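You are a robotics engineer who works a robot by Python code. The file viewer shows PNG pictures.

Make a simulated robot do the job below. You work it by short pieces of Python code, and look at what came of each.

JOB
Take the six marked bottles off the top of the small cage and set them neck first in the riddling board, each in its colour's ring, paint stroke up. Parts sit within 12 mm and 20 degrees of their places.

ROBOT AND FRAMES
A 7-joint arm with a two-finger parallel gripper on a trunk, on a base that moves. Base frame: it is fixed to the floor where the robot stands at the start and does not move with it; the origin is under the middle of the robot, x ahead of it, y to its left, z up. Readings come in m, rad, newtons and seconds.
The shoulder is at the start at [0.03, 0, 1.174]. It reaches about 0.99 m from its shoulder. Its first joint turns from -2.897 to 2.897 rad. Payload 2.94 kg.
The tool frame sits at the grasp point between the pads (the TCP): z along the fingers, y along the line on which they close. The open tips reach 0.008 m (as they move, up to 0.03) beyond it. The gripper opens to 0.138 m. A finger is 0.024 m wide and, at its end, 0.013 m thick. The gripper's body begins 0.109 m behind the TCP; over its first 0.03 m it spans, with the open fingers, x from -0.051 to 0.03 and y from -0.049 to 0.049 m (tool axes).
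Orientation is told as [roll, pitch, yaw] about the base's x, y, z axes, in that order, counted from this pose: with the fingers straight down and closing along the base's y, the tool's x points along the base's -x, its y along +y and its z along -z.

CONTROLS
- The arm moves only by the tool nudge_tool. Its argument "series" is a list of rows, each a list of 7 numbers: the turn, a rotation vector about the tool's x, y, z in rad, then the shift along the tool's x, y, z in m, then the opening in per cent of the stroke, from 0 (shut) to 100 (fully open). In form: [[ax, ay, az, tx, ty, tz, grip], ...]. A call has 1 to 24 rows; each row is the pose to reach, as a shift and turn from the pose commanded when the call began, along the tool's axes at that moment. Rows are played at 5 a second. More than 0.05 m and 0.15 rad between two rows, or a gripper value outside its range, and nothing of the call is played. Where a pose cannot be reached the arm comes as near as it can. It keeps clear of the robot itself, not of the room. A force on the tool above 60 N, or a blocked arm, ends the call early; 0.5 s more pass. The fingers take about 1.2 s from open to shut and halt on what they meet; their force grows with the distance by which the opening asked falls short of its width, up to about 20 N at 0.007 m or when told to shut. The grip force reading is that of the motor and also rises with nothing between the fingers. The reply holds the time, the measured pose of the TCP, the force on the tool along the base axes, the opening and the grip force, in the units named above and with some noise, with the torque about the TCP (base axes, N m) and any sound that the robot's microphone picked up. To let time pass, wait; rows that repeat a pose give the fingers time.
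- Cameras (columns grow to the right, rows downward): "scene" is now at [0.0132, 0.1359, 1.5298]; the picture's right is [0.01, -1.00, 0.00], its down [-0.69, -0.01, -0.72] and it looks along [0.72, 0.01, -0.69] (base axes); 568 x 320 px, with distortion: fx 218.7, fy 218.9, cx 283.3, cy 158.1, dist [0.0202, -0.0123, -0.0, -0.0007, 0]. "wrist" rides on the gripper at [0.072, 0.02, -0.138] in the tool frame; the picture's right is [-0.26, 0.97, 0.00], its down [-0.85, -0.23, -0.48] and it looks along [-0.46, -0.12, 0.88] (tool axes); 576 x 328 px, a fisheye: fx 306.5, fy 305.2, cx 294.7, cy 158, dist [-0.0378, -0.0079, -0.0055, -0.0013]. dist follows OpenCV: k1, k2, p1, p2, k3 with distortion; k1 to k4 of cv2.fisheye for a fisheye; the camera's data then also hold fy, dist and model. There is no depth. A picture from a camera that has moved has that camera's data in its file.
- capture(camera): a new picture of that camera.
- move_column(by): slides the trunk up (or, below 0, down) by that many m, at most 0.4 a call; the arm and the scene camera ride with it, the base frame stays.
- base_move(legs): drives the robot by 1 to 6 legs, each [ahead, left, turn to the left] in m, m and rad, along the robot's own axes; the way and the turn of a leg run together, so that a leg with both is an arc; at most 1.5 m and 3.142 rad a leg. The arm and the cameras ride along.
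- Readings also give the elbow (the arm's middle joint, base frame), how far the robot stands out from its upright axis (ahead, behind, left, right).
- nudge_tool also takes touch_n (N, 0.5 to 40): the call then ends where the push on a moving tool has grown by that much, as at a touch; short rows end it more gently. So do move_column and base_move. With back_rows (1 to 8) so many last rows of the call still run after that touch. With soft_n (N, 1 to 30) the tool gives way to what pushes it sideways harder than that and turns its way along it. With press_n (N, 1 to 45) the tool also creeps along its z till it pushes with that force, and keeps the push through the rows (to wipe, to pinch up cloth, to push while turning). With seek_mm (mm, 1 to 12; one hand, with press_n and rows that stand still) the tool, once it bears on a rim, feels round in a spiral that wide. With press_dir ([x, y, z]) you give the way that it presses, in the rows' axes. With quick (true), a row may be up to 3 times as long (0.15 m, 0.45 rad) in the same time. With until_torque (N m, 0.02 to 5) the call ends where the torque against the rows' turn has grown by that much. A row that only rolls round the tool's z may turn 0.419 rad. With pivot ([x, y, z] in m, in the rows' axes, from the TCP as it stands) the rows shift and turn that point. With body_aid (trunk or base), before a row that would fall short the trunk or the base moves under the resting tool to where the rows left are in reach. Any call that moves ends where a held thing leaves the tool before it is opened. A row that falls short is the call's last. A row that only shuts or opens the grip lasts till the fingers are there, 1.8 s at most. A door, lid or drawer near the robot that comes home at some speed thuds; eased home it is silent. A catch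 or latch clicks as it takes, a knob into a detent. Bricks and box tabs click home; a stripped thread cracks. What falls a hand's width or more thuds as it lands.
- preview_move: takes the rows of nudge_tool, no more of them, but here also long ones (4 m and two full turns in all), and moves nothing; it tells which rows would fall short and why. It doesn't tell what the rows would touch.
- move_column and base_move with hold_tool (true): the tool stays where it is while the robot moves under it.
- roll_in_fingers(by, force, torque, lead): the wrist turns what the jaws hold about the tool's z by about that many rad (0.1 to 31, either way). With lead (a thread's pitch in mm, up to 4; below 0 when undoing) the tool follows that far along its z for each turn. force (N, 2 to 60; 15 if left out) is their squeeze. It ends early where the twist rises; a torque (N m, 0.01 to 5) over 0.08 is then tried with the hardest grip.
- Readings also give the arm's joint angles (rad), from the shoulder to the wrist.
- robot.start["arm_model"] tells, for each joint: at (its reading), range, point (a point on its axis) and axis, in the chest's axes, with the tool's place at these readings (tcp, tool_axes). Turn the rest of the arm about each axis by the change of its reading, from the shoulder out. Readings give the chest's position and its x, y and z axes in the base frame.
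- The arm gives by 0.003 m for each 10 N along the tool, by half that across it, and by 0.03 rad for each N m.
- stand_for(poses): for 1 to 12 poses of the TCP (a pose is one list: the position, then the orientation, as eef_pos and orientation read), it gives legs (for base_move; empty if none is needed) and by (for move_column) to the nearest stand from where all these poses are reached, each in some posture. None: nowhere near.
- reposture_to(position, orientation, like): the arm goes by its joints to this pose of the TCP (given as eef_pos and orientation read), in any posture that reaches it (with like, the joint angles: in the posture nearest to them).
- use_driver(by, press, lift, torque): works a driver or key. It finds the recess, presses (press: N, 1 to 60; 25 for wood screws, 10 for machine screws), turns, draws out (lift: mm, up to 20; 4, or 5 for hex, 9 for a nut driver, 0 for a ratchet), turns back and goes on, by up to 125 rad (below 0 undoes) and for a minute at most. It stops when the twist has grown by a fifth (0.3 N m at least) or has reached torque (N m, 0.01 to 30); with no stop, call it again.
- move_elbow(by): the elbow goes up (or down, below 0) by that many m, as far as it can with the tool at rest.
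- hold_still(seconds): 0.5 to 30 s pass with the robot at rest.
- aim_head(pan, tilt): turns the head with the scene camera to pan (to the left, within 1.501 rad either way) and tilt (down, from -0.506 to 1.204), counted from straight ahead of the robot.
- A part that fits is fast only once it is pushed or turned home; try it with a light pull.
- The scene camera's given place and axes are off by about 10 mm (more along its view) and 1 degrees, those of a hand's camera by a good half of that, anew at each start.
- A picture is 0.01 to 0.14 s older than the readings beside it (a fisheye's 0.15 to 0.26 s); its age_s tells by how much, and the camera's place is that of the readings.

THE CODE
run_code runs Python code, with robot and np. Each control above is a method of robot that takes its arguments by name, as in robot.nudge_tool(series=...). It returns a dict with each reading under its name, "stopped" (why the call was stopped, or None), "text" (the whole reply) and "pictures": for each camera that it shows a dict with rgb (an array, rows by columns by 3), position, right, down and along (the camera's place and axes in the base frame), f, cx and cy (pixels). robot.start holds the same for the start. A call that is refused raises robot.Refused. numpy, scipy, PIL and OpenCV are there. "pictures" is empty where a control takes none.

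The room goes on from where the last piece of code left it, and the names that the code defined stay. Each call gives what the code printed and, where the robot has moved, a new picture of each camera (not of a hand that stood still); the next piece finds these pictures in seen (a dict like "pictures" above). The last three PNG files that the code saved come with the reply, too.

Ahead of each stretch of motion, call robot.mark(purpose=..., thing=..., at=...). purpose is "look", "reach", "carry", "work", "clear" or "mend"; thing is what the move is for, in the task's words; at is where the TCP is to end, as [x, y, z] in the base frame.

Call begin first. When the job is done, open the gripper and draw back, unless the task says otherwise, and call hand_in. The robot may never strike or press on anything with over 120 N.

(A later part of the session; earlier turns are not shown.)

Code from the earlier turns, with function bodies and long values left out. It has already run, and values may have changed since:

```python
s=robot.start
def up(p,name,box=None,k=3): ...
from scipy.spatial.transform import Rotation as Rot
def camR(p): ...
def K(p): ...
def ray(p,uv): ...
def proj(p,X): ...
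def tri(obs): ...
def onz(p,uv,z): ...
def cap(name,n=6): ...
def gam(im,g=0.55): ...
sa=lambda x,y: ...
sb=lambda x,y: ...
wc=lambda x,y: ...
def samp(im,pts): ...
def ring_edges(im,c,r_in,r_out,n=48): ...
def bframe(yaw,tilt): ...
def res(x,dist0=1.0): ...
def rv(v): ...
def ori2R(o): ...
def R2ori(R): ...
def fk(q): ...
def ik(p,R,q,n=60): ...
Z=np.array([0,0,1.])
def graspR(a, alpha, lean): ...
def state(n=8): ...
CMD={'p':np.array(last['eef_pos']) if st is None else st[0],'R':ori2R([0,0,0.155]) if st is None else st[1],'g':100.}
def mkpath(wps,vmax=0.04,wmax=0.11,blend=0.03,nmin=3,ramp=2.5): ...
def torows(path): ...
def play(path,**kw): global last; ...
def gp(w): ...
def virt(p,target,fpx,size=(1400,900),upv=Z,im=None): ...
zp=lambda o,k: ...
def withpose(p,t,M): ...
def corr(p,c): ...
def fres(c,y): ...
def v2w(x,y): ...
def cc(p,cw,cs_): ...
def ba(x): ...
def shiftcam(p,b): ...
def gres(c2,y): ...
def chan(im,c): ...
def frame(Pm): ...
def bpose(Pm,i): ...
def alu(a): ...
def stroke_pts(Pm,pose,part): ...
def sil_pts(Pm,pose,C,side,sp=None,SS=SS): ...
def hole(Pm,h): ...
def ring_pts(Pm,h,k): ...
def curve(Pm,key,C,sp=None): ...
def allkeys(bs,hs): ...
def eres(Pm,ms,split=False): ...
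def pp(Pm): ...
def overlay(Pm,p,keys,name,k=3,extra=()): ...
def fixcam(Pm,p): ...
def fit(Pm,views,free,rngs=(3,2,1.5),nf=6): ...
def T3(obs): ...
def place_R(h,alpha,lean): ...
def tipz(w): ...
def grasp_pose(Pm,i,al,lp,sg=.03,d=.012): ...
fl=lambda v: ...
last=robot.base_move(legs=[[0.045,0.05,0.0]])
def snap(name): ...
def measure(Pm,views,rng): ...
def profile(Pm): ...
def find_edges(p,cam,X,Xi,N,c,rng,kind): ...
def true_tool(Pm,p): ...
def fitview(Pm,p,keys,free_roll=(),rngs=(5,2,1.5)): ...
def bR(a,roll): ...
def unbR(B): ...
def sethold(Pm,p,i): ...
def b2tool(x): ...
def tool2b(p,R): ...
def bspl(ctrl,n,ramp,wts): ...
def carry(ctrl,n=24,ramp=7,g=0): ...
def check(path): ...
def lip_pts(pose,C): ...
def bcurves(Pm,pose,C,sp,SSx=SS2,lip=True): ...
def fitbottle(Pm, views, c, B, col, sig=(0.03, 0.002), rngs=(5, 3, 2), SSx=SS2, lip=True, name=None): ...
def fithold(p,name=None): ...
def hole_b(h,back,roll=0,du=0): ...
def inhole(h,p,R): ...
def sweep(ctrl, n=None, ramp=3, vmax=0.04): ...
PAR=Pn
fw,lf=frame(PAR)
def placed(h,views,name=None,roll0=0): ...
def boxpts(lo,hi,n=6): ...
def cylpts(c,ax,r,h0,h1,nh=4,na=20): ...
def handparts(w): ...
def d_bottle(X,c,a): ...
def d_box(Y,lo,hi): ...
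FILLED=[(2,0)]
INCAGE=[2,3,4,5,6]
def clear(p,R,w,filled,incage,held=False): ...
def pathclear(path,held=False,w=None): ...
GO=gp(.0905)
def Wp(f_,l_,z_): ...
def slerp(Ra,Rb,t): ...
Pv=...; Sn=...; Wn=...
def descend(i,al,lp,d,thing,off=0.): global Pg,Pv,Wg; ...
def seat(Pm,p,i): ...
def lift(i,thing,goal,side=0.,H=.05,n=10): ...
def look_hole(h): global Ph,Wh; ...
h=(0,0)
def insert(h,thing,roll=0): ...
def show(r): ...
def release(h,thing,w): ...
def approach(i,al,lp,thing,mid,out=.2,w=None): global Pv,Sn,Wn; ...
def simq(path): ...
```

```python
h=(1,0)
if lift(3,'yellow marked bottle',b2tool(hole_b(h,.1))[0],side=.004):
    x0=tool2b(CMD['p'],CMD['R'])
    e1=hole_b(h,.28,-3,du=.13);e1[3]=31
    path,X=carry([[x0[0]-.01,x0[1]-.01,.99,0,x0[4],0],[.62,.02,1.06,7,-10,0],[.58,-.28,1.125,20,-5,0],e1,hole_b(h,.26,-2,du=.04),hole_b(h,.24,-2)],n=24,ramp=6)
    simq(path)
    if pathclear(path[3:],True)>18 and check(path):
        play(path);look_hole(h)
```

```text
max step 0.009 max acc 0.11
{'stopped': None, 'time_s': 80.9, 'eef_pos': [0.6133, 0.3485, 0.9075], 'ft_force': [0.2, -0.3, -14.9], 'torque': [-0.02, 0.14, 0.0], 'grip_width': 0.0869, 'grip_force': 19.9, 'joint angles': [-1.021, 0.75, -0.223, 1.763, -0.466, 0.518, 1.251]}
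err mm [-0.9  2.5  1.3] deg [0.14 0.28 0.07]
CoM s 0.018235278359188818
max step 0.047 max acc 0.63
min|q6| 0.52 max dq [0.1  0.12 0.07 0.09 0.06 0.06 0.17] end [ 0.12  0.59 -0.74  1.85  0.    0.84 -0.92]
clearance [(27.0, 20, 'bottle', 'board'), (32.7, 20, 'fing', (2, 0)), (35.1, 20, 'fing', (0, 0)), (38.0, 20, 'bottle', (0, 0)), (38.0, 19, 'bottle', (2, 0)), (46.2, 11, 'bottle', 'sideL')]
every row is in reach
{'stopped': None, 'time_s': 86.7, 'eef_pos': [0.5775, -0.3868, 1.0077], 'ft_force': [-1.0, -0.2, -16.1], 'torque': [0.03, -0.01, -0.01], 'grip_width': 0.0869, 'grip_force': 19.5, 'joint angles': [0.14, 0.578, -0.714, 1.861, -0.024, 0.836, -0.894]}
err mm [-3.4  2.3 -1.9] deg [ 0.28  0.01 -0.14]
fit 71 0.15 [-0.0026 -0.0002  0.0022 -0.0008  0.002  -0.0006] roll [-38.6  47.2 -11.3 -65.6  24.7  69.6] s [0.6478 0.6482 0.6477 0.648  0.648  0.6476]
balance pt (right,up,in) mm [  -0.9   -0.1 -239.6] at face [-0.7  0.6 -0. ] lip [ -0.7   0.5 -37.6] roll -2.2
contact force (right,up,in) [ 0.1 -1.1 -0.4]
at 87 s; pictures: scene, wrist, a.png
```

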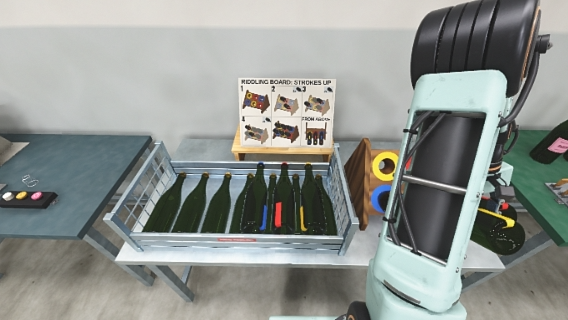

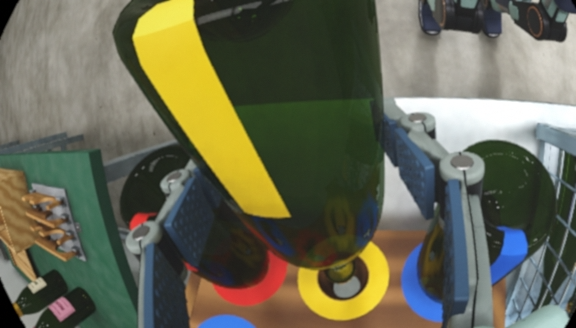

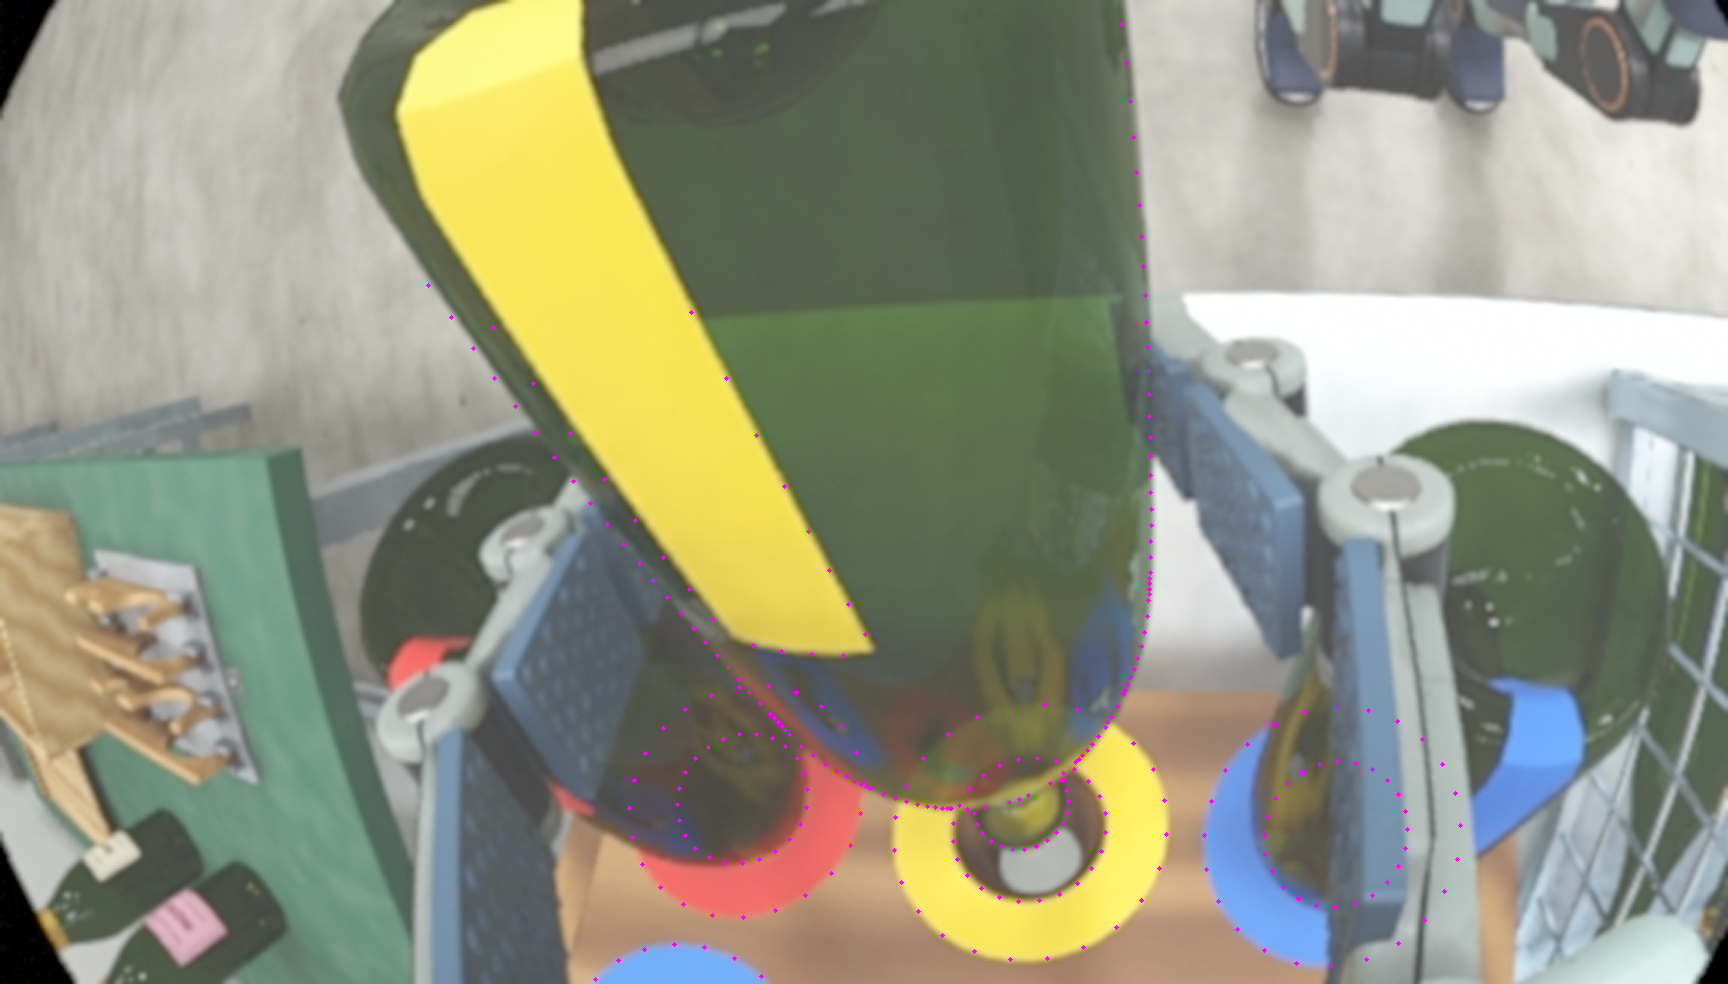

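```python
insert(h,'yellow marked bottle',-2)
print(clear(*true_tool(Ph,Wh),.097,FILLED,[])[:3])
```

```text
every row is in reach
time_s: 93.1
eef_pos: [0.6842, -0.373, 0.9188]
orientation: [-0.233, 0.312, 0.263]
ft_force: [-0.4, -0.3, -13.8]
torque: [-0.01, 0.01, -0.1]
grip_width: 0.0869
grip_force: 19.6
joint angles: [0.192, 0.904, -0.572, 1.536, 0.08, 0.876, -0.787]
elbow: [0.5355, -0.0941, 1.3714]
joints allow a turn about the tool's z of: [4.363, -2.793]
trunk travel left (down, up): [-0.393, 0.06]
robot x, y, heading: [0.201, -0.0664, 0.157]
stands out: [0.557, 0.283, 0.283, 0.436]
chest position: [0.2065, -0.0685, 1.1723]
chest axes: [[0.9879, 0.1548, -0.001], [-0.1548, 0.9879, 0.0009], [0.0011, -0.0007, 1.0]]
head pan, tilt: [0.01, 0.764]
stopped in row 9: the force on the tool changed by as much as was asked; the commanded pose now lies on the row's line, as far along as the tool got
{'stopped': "stopped in row 9: the force on the tool changed by as much as was asked; the commanded pose now lies on the row's line, as far along as the tool got", 'time_s': 93.1, 'eef_pos': [0.6842, -0.373, 0.9188], 'ft_force': [-0.4, -0.3, -13.8], 'torque': [-0.01, 0.01, -0.1], 'grip_width': 0.0869, 'grip_force': 19.6, 'joint angles': [0.192, 0.904, -0.572, 1.536, 0.08, 0.876, -0.787]}
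err mm [0. 0. 0.] deg [0. 0. 0.]
fit 42 0.16 [-0.0007  0.0007 -0.0004 -0.0006  0.001  -0.0009] roll [-38.6  47.2 -11.3 -65.6  24.7  69.6] s [0.6478 0.6482 0.6477 0.648  0.648  0.6476]
balance pt (right,up,in) mm [   0.2   -0.5 -101.4] at face [ 0.2 -0.8 -0. ] lip [  0.2  -1.  100.6] roll -2.0
contact force (right,up,in) [ 0.2  1.  -1.4]
[(6.4, 'fing', (0, 0)), (17.6, 'fing', (2, 0)), (48.6, 'body', (0, 0))]
at 93 s; pictures: scene, wrist, a.png
```

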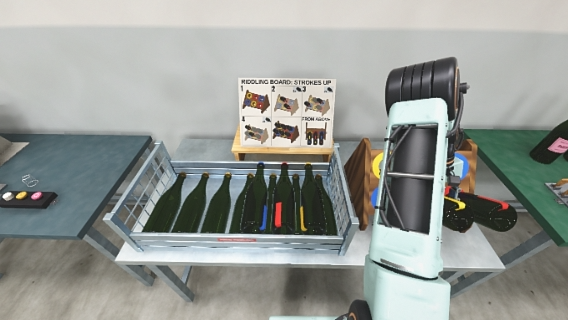

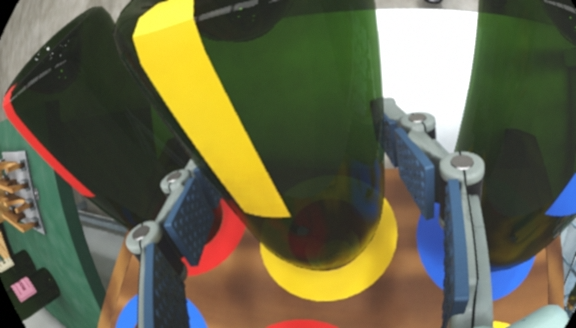

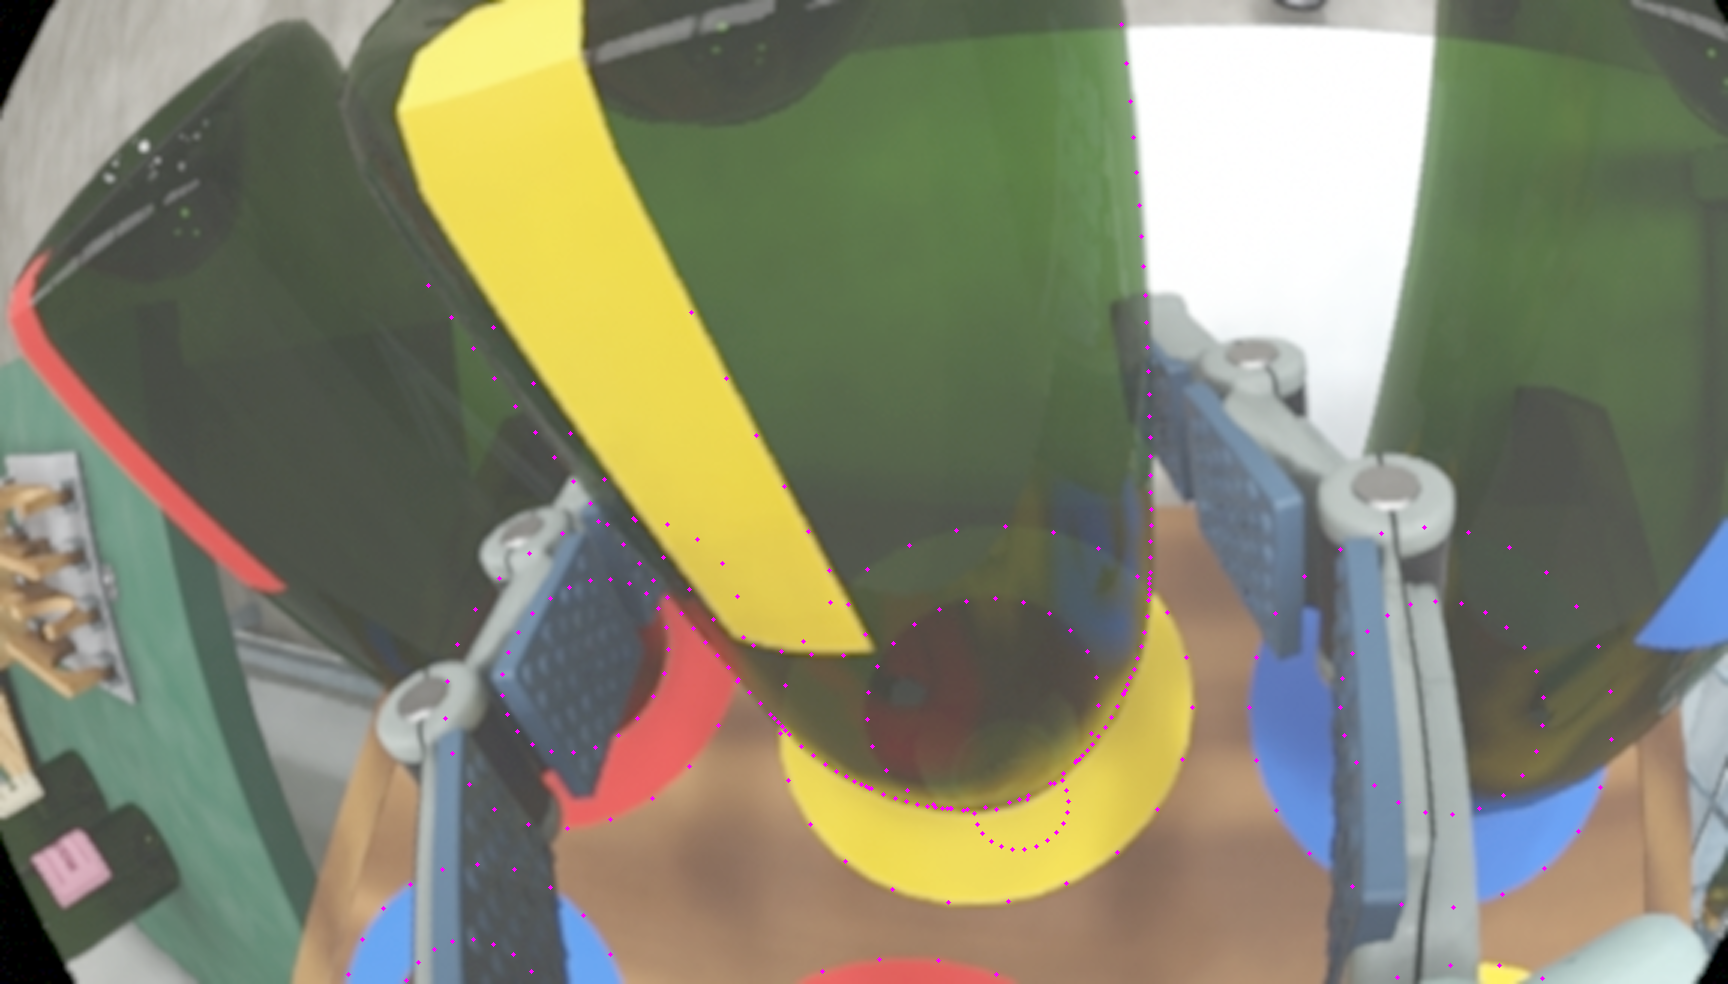

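```python
_check=check
def check(path):
    simq(path);return _check(path)
if release(h,'yellow marked bottle',.098):
    approach(6,65,-7,'yellow marked bottle',[(Wp(.66,-.2,1.12),.6)],out=.15)
```

```text
{'stopped': None, 'time_s': 94.5, 'eef_pos': [0.6842, -0.3727, 0.9185], 'ft_force': [-0.1, -0.4, 0.1], 'torque': [0.02, 0.04, -0.02], 'grip_width': 0.0986, 'grip_force': 0.1, 'joint angles': [0.194, 0.908, -0.571, 1.531, 0.08, 0.878, -0.787]}
extra {'mean force': [0.07, 0.12, -1.87]}
err mm [-1.5  1.6 -1.5] deg [0.16 0.14 0.08]
17
clearance [(4.8, 0, 'fing', (0, 0)), (4.8, 0, 'fing', (1, 0)), (20.0, 0, 'fing', (2, 0)), (53.6, 0, 'body', (0, 0)), (58.8, 0, 'cam', (1, 0)), (61.3, 0, 'body', (1, 0))]
clearance [(13.2, 9, 'fing', 'wallR'), (36.8, 9, 'fing', 'b6'), (48.9, 9, 'fing', 'b5'), (74.2, 9, 'body', 'wallR'), (80.3, 0, 'fing', (0, 0)), (87.2, 9, 'fing', 'rail')]
at 94 s; pictures: scene, wrist
```

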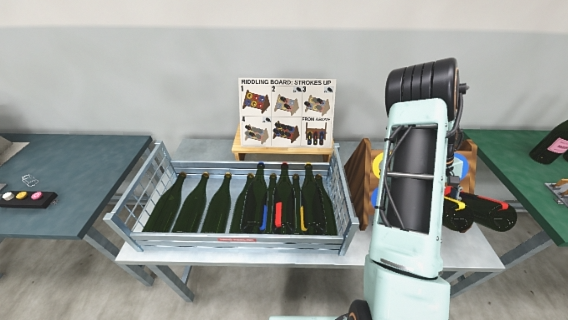

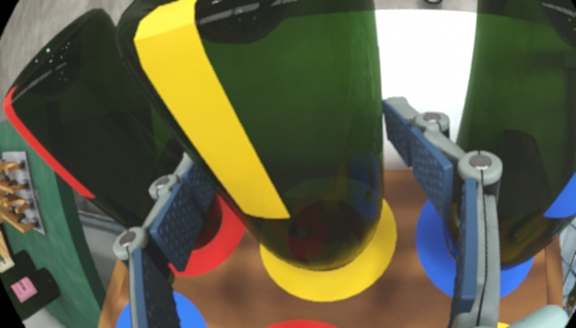

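```python
def approach(i,al,lp,thing,mid,out=.2,w=None,side=0.,cmin=14):
    global Wn,Sn,Pv
    g=GO if w is None else gp(w)
    pg,Rg=grasp_pose(PAR,i,al,lp,sg=.012,d=.015);p,R=CMD['p'],CMD['R']
    path=sweep([(p-R[:,2]*.08,R,CMD['g']),(p-R[:,2]*.12,R,CMD['g']),(p-R[:,2]*out+Z*.02,R,CMD['g'])]+[(m,slerp(R,Rg,t),g) for m,t in mid]+[(pg-Rg[:,2]*.2+lf*side,Rg,g),(pg-Rg[:,2]*.057,Rg,g)],vmax=.044)
    print(len(path));pathclear(path[:5]);c=pathclear(path[5:-2]);print('at grasp',[c for c in clear(pg,Rg,.091,FILLED,INCAGE) if c[2]=='wallR'][:3])
    robot.mark(purpose='reach',thing=thing,at=fl(pg))
    if c>cmin and len(path)<=23 and check(path+[(pg,Rg,g)]):
        play(path);Wn=snap('wrist');Wn['near']=True;Sn=snap('scene')
        Pv=fitview(PAR,Wn,allkeys(INCAGE,[]),(i,));overlay(Pv,Wn,allkeys(INCAGE,[]),'a.png');up(gam(Sn['rgb'],.7),'b.png')
        pt,Rt=true_tool(Pv,Wn);print(1000*Rt.T@(pg-pt),np.degrees(Rot.from_matrix(Rt.T@Rg).as_rotvec()))
approach(6,65,-7,'yellow marked bottle',[(Wp(.64,-.14,1.12),.7)],out=.15,side=.025)
```

```text
19
clearance [(4.8, 0, 'fing', (1, 0)), (4.9, 0, 'fing', (0, 0)), (19.7, 0, 'fing', (2, 0)), (53.1, 0, 'body', (0, 0)), (58.1, 0, 'cam', (1, 0)), (60.6, 0, 'body', (1, 0))]
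clearance [(20.1, 11, 'fing', 'wallR'), (31.8, 11, 'fing', 'b6'), (42.6, 11, 'fing', 'b5'), (68.1, 0, 'fing', (0, 0)), (73.6, 11, 'body', 'wallR'), (85.8, 11, 'fing', 'rail')]
at grasp [(19.3, 'fing', 'wallR'), (31.2, 'body', 'wallR'), (61.9, 'neck', 'wallR')]
min|q6| 0.14 max dq [0.28 0.21 0.29 0.13 0.94 0.19 0.92] end [-0.37  0.67 -0.4   2.39  2.4   0.46 -2.23]
every row is in reach
{'stopped': None, 'time_s': 99.3, 'eef_pos': [0.6322, 0.0222, 0.9038], 'ft_force': [0.3, -0.1, -0.2], 'torque': [0.0, -0.02, -0.01], 'grip_width': 0.0924, 'grip_force': 0.1, 'joint angles': [-0.365, 0.471, -0.405, 2.491, 2.283, 0.356, -2.178]}
err mm [-2.3  1.1 -3.5] deg [-0.04  0.1   0.29]
fit 70 0.24 [-0.0003  0.0016  0.0034 -0.0022  0.0016 -0.0002] roll [-38.6  47.2 -11.3 -65.6  24.7  68. ] s [0.6478 0.6482 0.6477 0.648  0.648  0.6453]
[-2.0659  1.202  57.1411] [ 0.0924 -0.0443  0.0494]
at 99 s; pictures: scene, wrist, a.png, b.png
```

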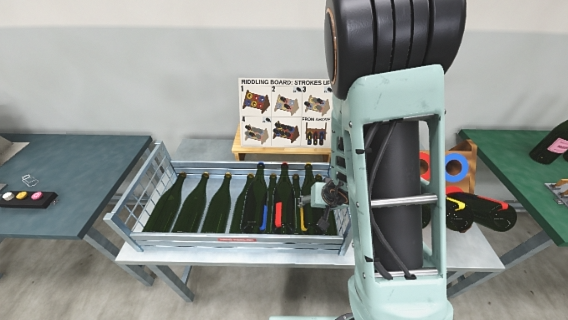

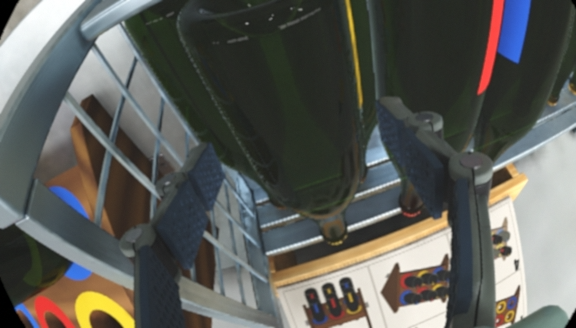

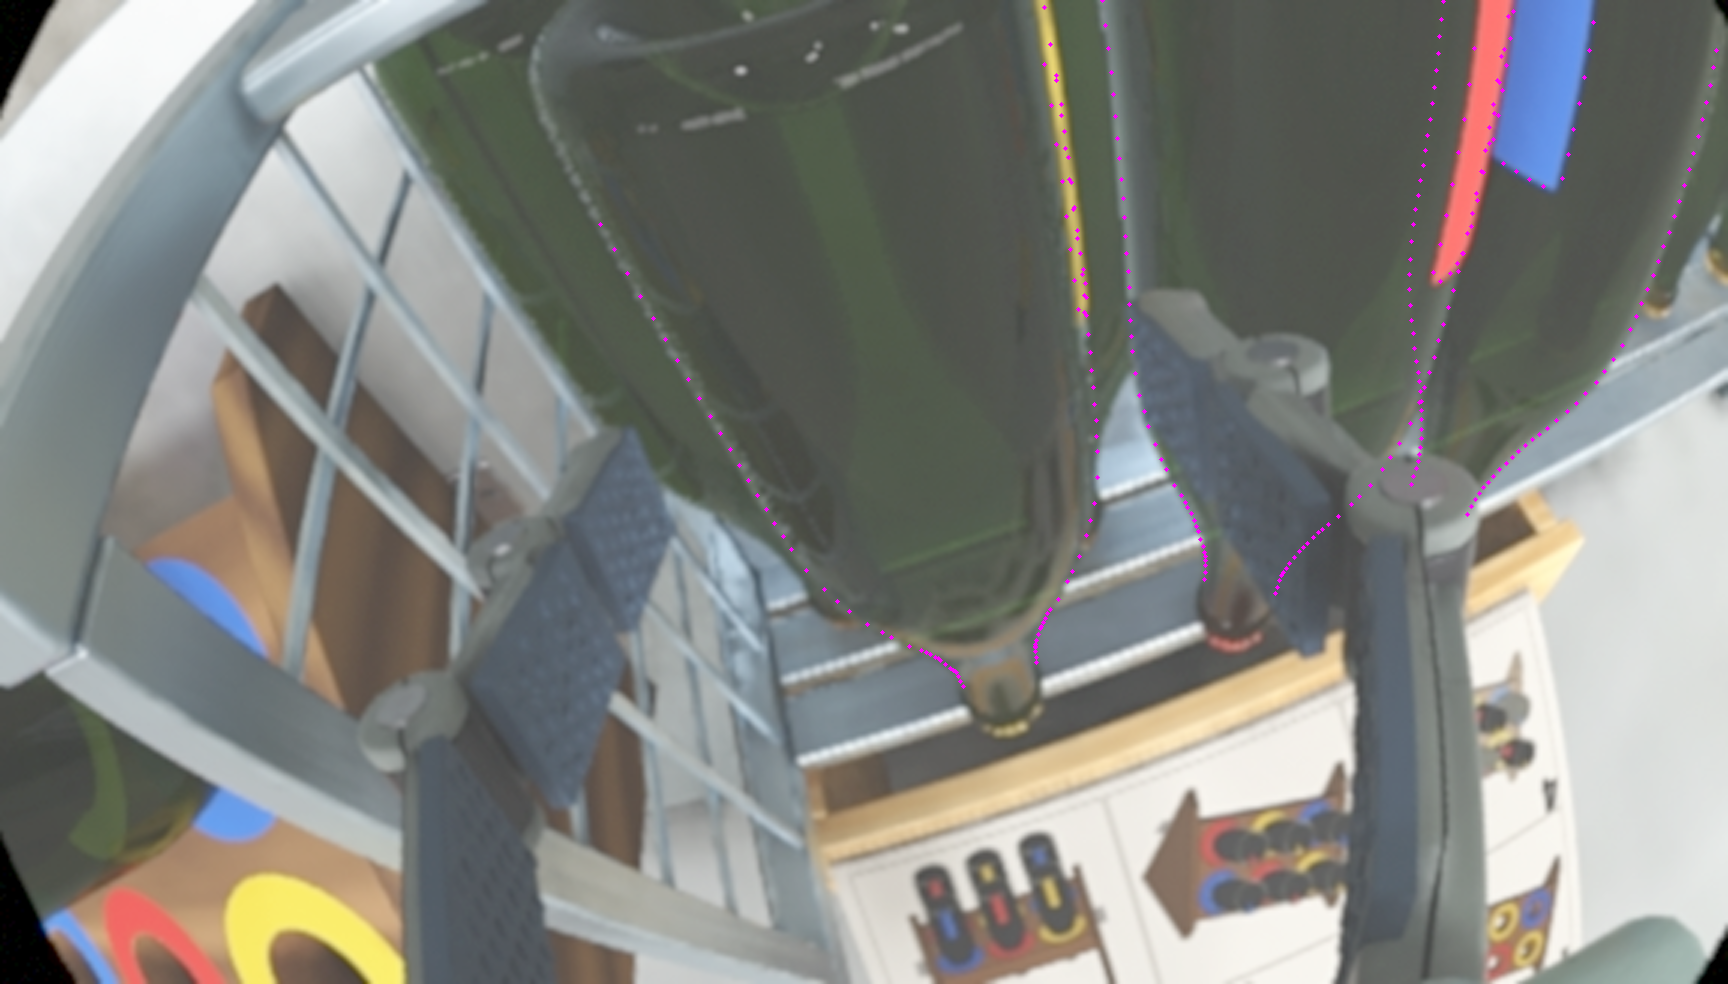

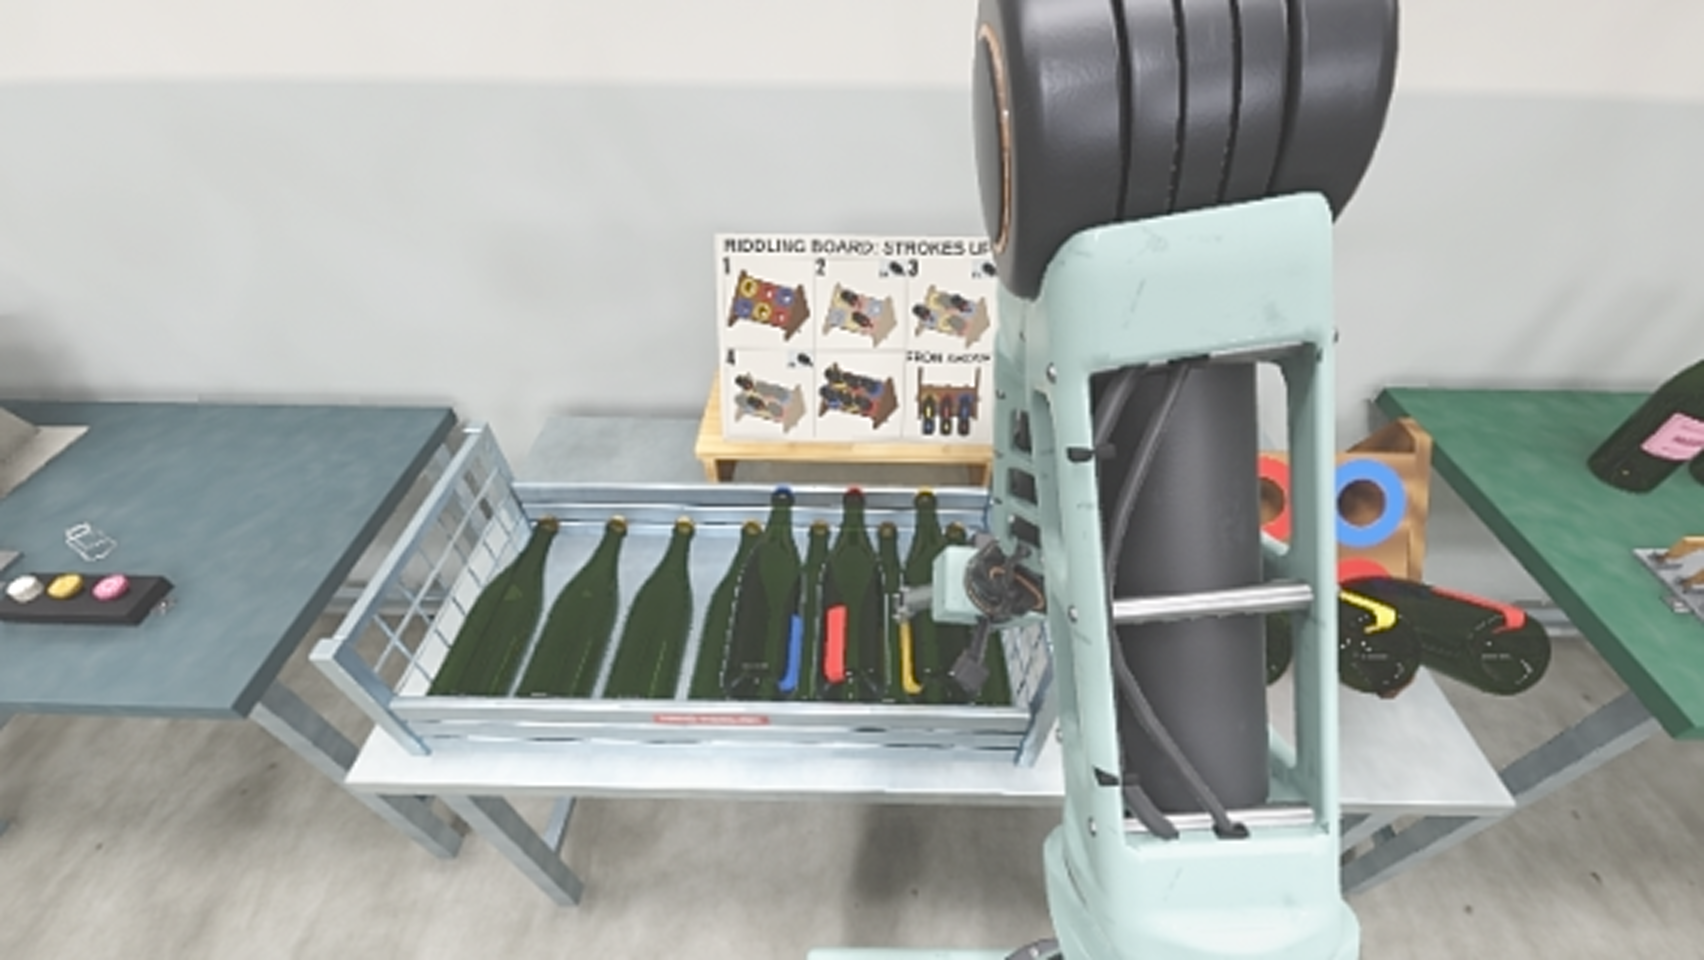

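```python
Pv=fitview(PAR,Wn,allkeys(INCAGE,[]))
descend(6,65,-7,.015,'yellow marked bottle',off=-.0004)
```

```text
fit 68 0.23 [-0.0011  0.0008  0.0044 -0.0018  0.0011 -0.    ] roll [-38.6  47.2 -11.3 -65.6  24.7  69.6] s [0.6478 0.6482 0.6477 0.648  0.648  0.6476]
{'stopped': None, 'time_s': 102.0, 'eef_pos': [0.6553, 0.032, 0.8566], 'ft_force': [-0.3, -0.6, 0.3], 'torque': [-0.01, 0.01, 0.0], 'grip_width': 0.0924, 'grip_force': 0.0, 'joint angles': [-0.405, 0.682, -0.426, 2.389, 2.388, 0.464, -2.204]}
err mm [-2.2  1.7  0.6] deg [-0.16  0.21  0.24]
fit 69 0.25 [-0.0028  0.0065  0.0051 -0.0027  0.0015 -0.0009] roll [-38.6  47.2 -11.3 -65.6  24.7  69.6] s [0.6478 0.6482 0.6477 0.648  0.648  0.6476]
pads at s=12.0 mm, 13.1 mm from the tips, side 0.8 mm
{'stopped': None, 'time_s': 102.9, 'eef_pos': [0.6547, 0.0335, 0.8563], 'ft_force': [-0.1, 0.7, 0.7], 'torque': [-0.02, 0.17, 0.07], 'grip_width': 0.0875, 'grip_force': 20.0, 'joint angles': [-0.407, 0.681, -0.426, 2.389, 2.386, 0.466, -2.204]}
extra {'mean force': [0.15, 0.44, 0.29]}
err mm [-2.8  3.2  0.3] deg [-0.15  0.09  0.41]
fit 60 0.35 [-0.0051  0.0043  0.0037 -0.0025 -0.0006  0.0018] roll [-38.6  47.2 -11.3 -65.6  24.7  69.6] s [0.6478 0.6482 0.6477 0.648  0.648  0.6476]
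pads at s=11.9 mm, 15.4 mm from the tips, side -0.2 mm
hold [-0.0028 -0.0003  0.0112] [-0.905  -0.0038  0.4254]
at 103 s; pictures: scene, wrist, a.png
```

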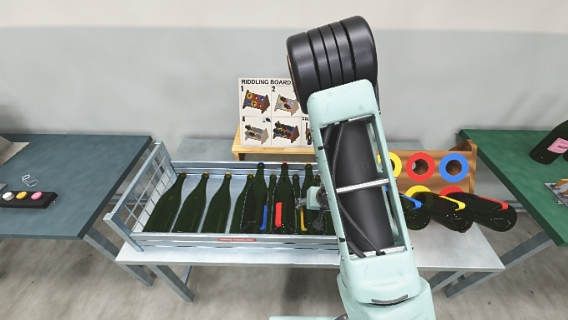

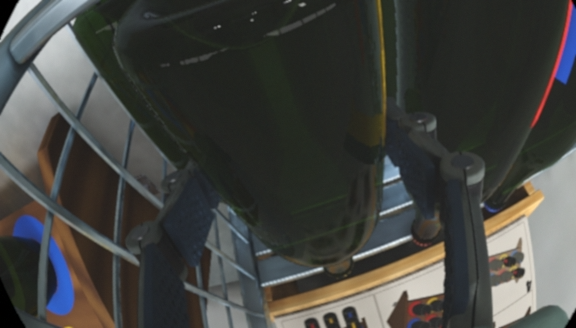

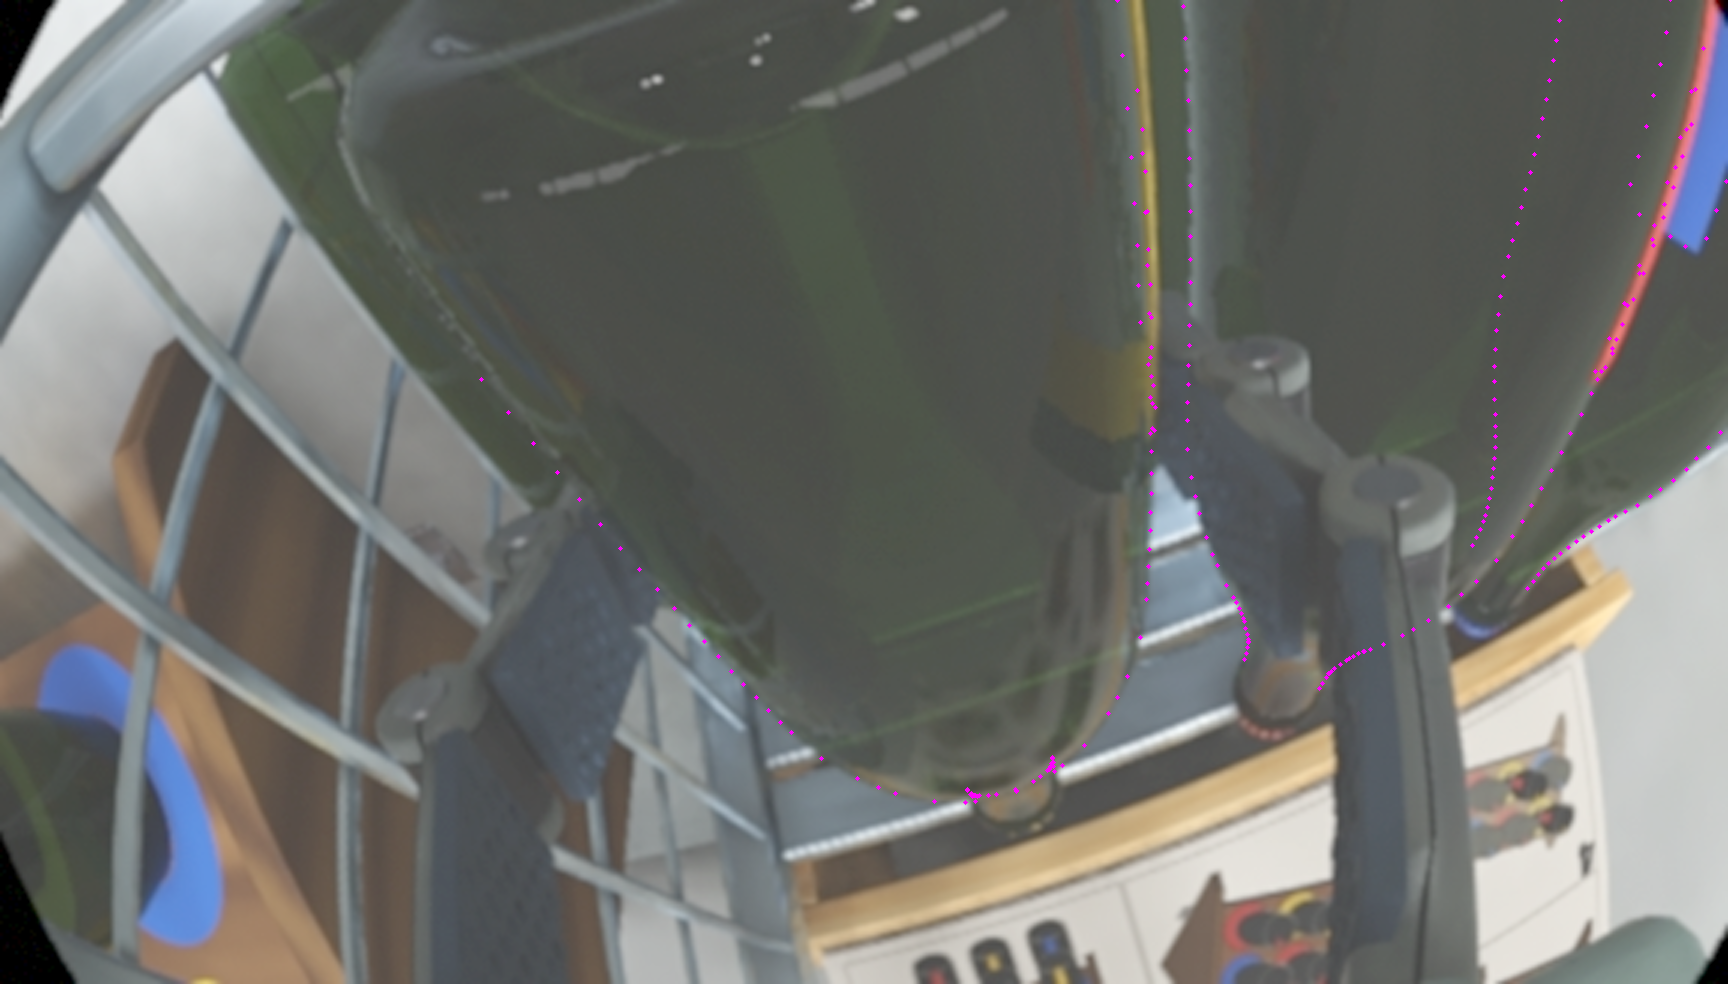

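```python
h=(0,1)
if lift(6,'yellow marked bottle',b2tool(hole_b(h,.1))[0],side=-.003):
    x0=tool2b(CMD['p'],CMD['R']);print(x0,np.array(hole_b(h,.24)))
    e1=hole_b(h,.30,3,du=.01);e1[3]=37
    path,X=carry([[x0[0],x0[1]+.01,.98,0,x0[4]-6,0],[x0[0]-.01,x0[1]+.015,1.08,4,45,0],[.58,-.2,1.14,22,18,0],e1,hole_b(h,.24)],n=20,ramp=5)
    pathclear(path[2:],True);check(path)
```

```text
max step 0.009 max acc 0.11
{'stopped': None, 'time_s': 105.1, 'eef_pos': [0.6568, 0.0297, 0.9048], 'ft_force': [-0.4, -1.0, -15.6], 'torque': [-0.04, 0.14, -0.03], 'grip_width': 0.0866, 'grip_force': 19.7, 'joint angles': [-0.328, 0.492, -0.36, 2.409, 2.169, 0.307, -2.056]}
err mm [-1.1  2.3 -1.2] deg [-0.17  0.38  0.41]
CoM s 0.017074774551283225
[ 0.6625 -0.0642  0.8971  0.2031 69.668  -0.1924] [ 0.5996 -0.3446  1.0943 40.05    0.      0.0441]
max step 0.032 max acc 0.37
clearance [(26.9, 0, 'fing', 'wallR'), (27.0, 17, 'bottle', 'board'), (32.4, 17, 'fing', (0, 0)), (37.8, 17, 'bottle', (0, 0)), (41.0, 17, 'bottle', 'sideL'), (46.1, 0, 'fing', 'b5')]
min|q6| 0.25 max dq [0.12 0.1  0.11 0.12 0.39 0.18 0.38] end [ 0.74  0.87 -0.45  1.37  0.93  2.   -0.5 ]
every row is in reach
at 105 s; pictures: scene, wrist
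```

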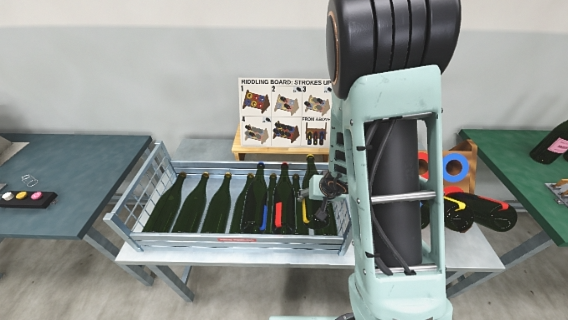

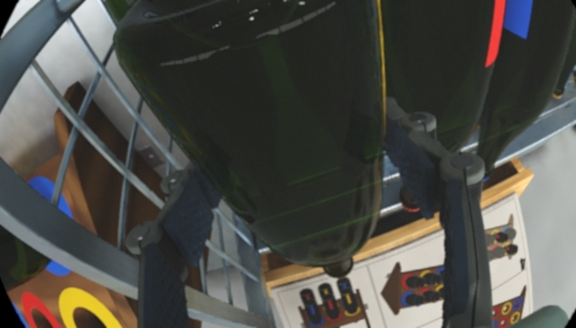

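```python
ctrl=[[x0[0],x0[1]+.01,.98,0,x0[4]-8,0],[x0[0]-.01,x0[1]+.015,1.08,4,45,0],[.58,-.2,1.14,22,22,0],[*e1[:4],6,0],hole_b(h,.24,1)]
path,X=carry(ctrl,n=24,ramp=(10,5))
ps,Rs=b2tool(hole_b(h,.088))
ok=check(path[::2]+[path[-1],(ps,Rs,0),(ps-Rs[:,2]*.065-hole(PAR,h)[3]*.03,Rs,70)])
if ok and pathclear(path[2:],True)>15 and check(path):
    play(path);look_hole(h)
```

```text
max step 0.029 max acc 0.3
min|q6| 0.26 max dq [0.2  0.35 0.22 0.42 0.47 0.31 0.46] end [ 0.9   1.2  -0.16  0.77  0.93  2.01 -0.18]
every row is in reach
clearance [(20.0, 0, 'fing', 'wallR'), (23.9, 0, 'bottle', 'rail'), (27.0, 21, 'bottle', 'board'), (27.6, 0, 'fing', 'b5'), (32.5, 21, 'fing', (0, 0)), (36.8, 0, 'bottle', 'b5')]
min|q6| 0.27 max dq [0.09 0.09 0.07 0.11 0.26 0.16 0.25] end [ 0.72  0.87 -0.47  1.37  0.93  2.01 -0.51]
every row is in reach
{'stopped': None, 'time_s': 111.0, 'eef_pos': [0.6382, -0.2644, 1.1017], 'ft_force': [0.3, -0.3, -15.4], 'torque': [-0.14, 0.04, -0.01], 'grip_width': 0.0872, 'grip_force': 19.6, 'joint angles': [0.871, 0.813, -0.216, 1.386, 0.812, 1.901, -0.421]}
err mm [-1.   1.9  0.9] deg [-0.13 -0.11 -0.1 ]
fit 48 0.12 [-0.0029  0.0011  0.001   0.0007  0.0023 -0.0004] roll [-38.6  47.2 -11.3 -65.6  24.7  69.6] s [0.6478 0.6482 0.6477 0.648  0.648  0.6476]
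balance pt (right,up,in) mm [   0.7    0.7 -238.1] at face [ 2.1  0.9 -0. ] lip [  1.9   0.9 -36.1] roll 1.5
contact force (right,up,in) [0.3 0.2 0.1]
at 111 s; pictures: scene, wrist, a.png
```

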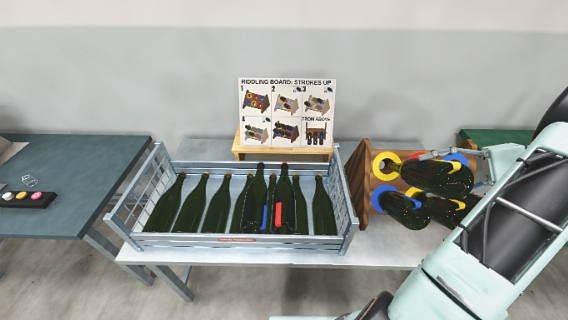

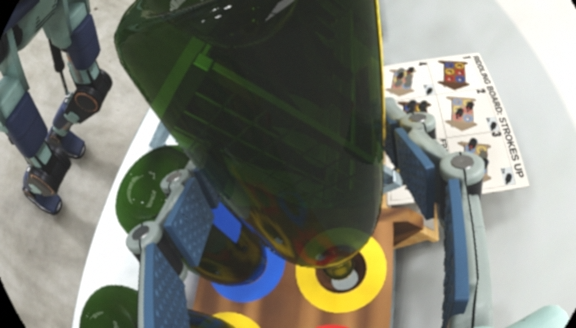

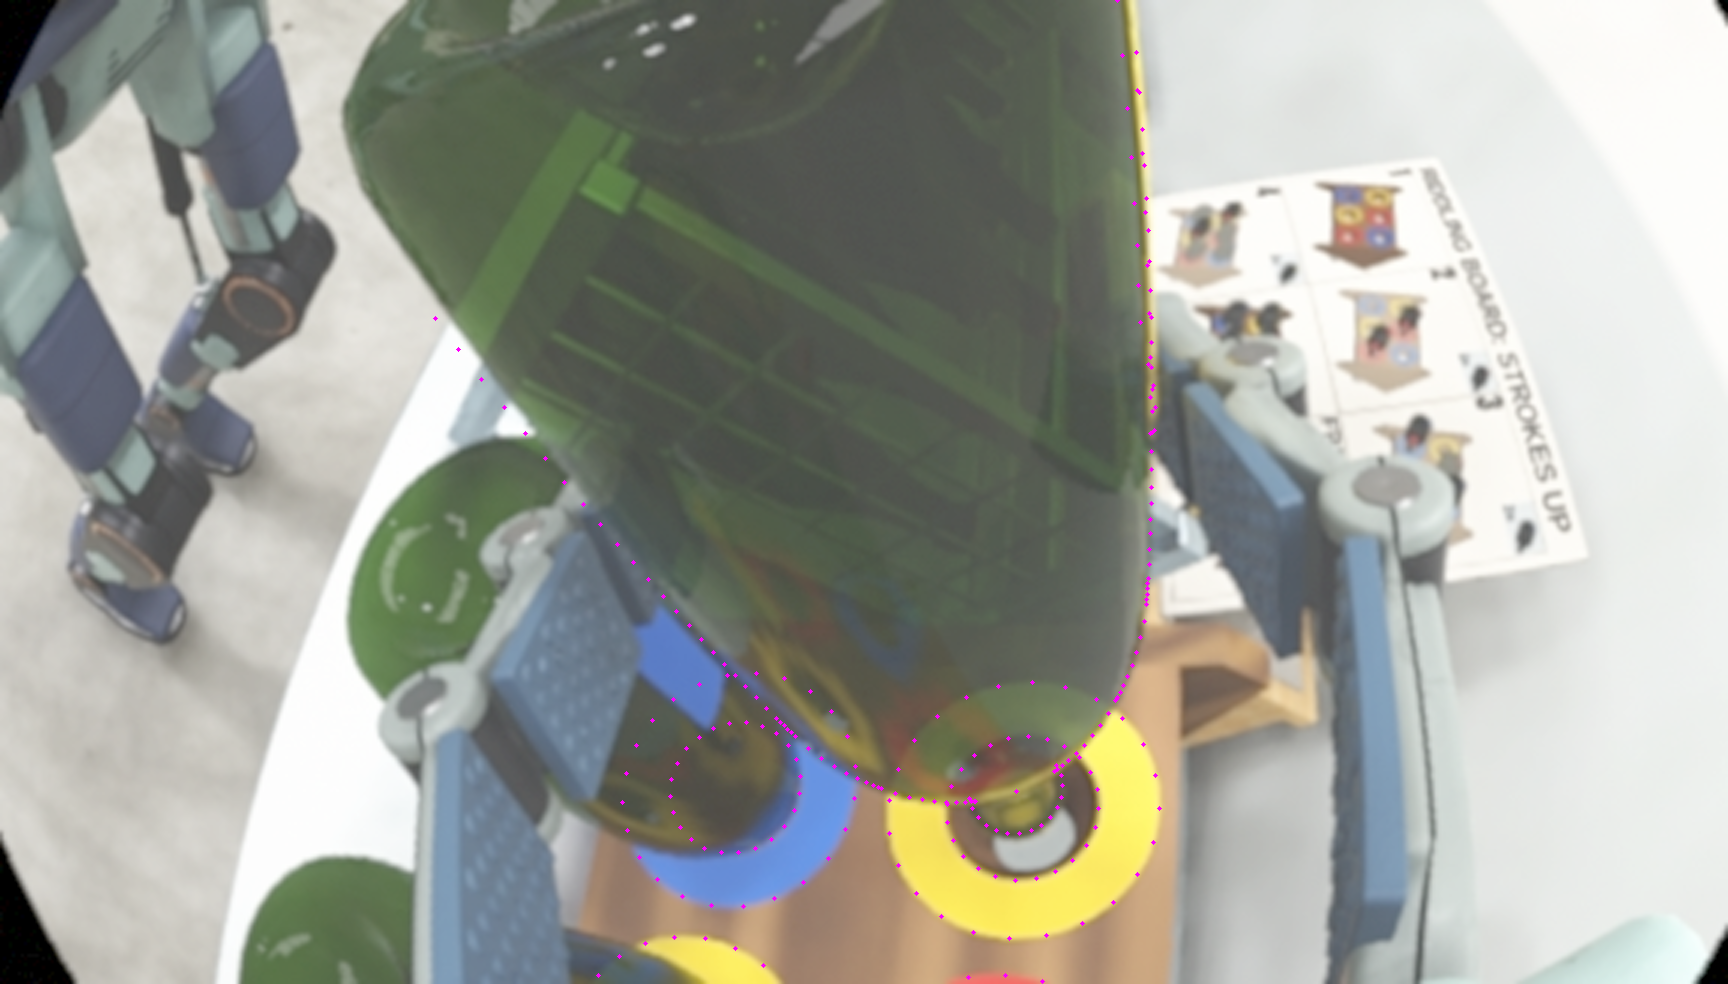

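```python
insert(h,'yellow marked bottle',1)
print(clear(*true_tool(Ph,Wh),.102,FILLED,[])[:3])
```

```text
min|q6| 1.84 max dq [0.01 0.05 0.01 0.07 0.02 0.01 0.03] end [ 0.8   1.18 -0.15  0.94  0.94  1.84 -0.25]
every row is in reach
time_s: 117.3
eef_pos: [0.742, -0.2473, 1.0131]
orientation: [1.034, 0.528, -0.352]
ft_force: [0.6, -2.2, -15.0]
torque: [-0.12, 0.04, 0.1]
grip_width: 0.0872
grip_force: 19.2
joint angles: [0.836, 1.126, -0.073, 1.026, 0.869, 1.812, -0.251]
elbow: [0.495, -0.2795, 1.2992]
joints allow a turn about the tool's z of: [3.316, -3.665]
trunk travel left (down, up): [-0.393, 0.061]
robot x, y, heading: [0.2011, -0.0664, 0.157]
stands out: [0.552, 0.283, 0.283, 0.55]
chest position: [0.2053, -0.0689, 1.1726]
chest axes: [[0.9879, 0.1548, -0.0012], [-0.1548, 0.9879, 0.0008], [0.0013, -0.0006, 1.0]]
head pan, tilt: [0.01, 0.764]
stopped in row 9: the force on the tool changed by as much as was asked; the commanded pose now lies on the row's line, as far along as the tool got
{'stopped': "stopped in row 9: the force on the tool changed by as much as was asked; the commanded pose now lies on the row's line, as far along as the tool got", 'time_s': 117.3, 'eef_pos': [0.742, -0.2473, 1.0131], 'ft_force': [0.6, -2.2, -15.0], 'torque': [-0.12, 0.04, 0.1], 'grip_width': 0.0872, 'grip_force': 19.2, 'joint angles': [0.836, 1.126, -0.073, 1.026, 0.869, 1.812, -0.251]}
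err mm [0. 0. 0.] deg [0. 0. 0.]
fit 15 0.14 [-0.0021  0.0006  0.0005  0.0003  0.002  -0.0009] roll [-38.6  47.2 -11.3 -65.6  24.7  69.6] s [0.6478 0.6482 0.6477 0.648  0.648  0.6476]
balance pt (right,up,in) mm [  -0.7    0.4 -102.1] at face [-0.7  0.  -0. ] lip [-0.8 -0.4 99.9] roll 0.9
contact force (right,up,in) [ 2.3  0.6 -0.1]
[(15.5, 'fing', (0, 0)), (39.5, 'fing', (1, 0)), (58.7, 'body', (1, 0))]
at 117 s; pictures: scene, wrist, a.png
```

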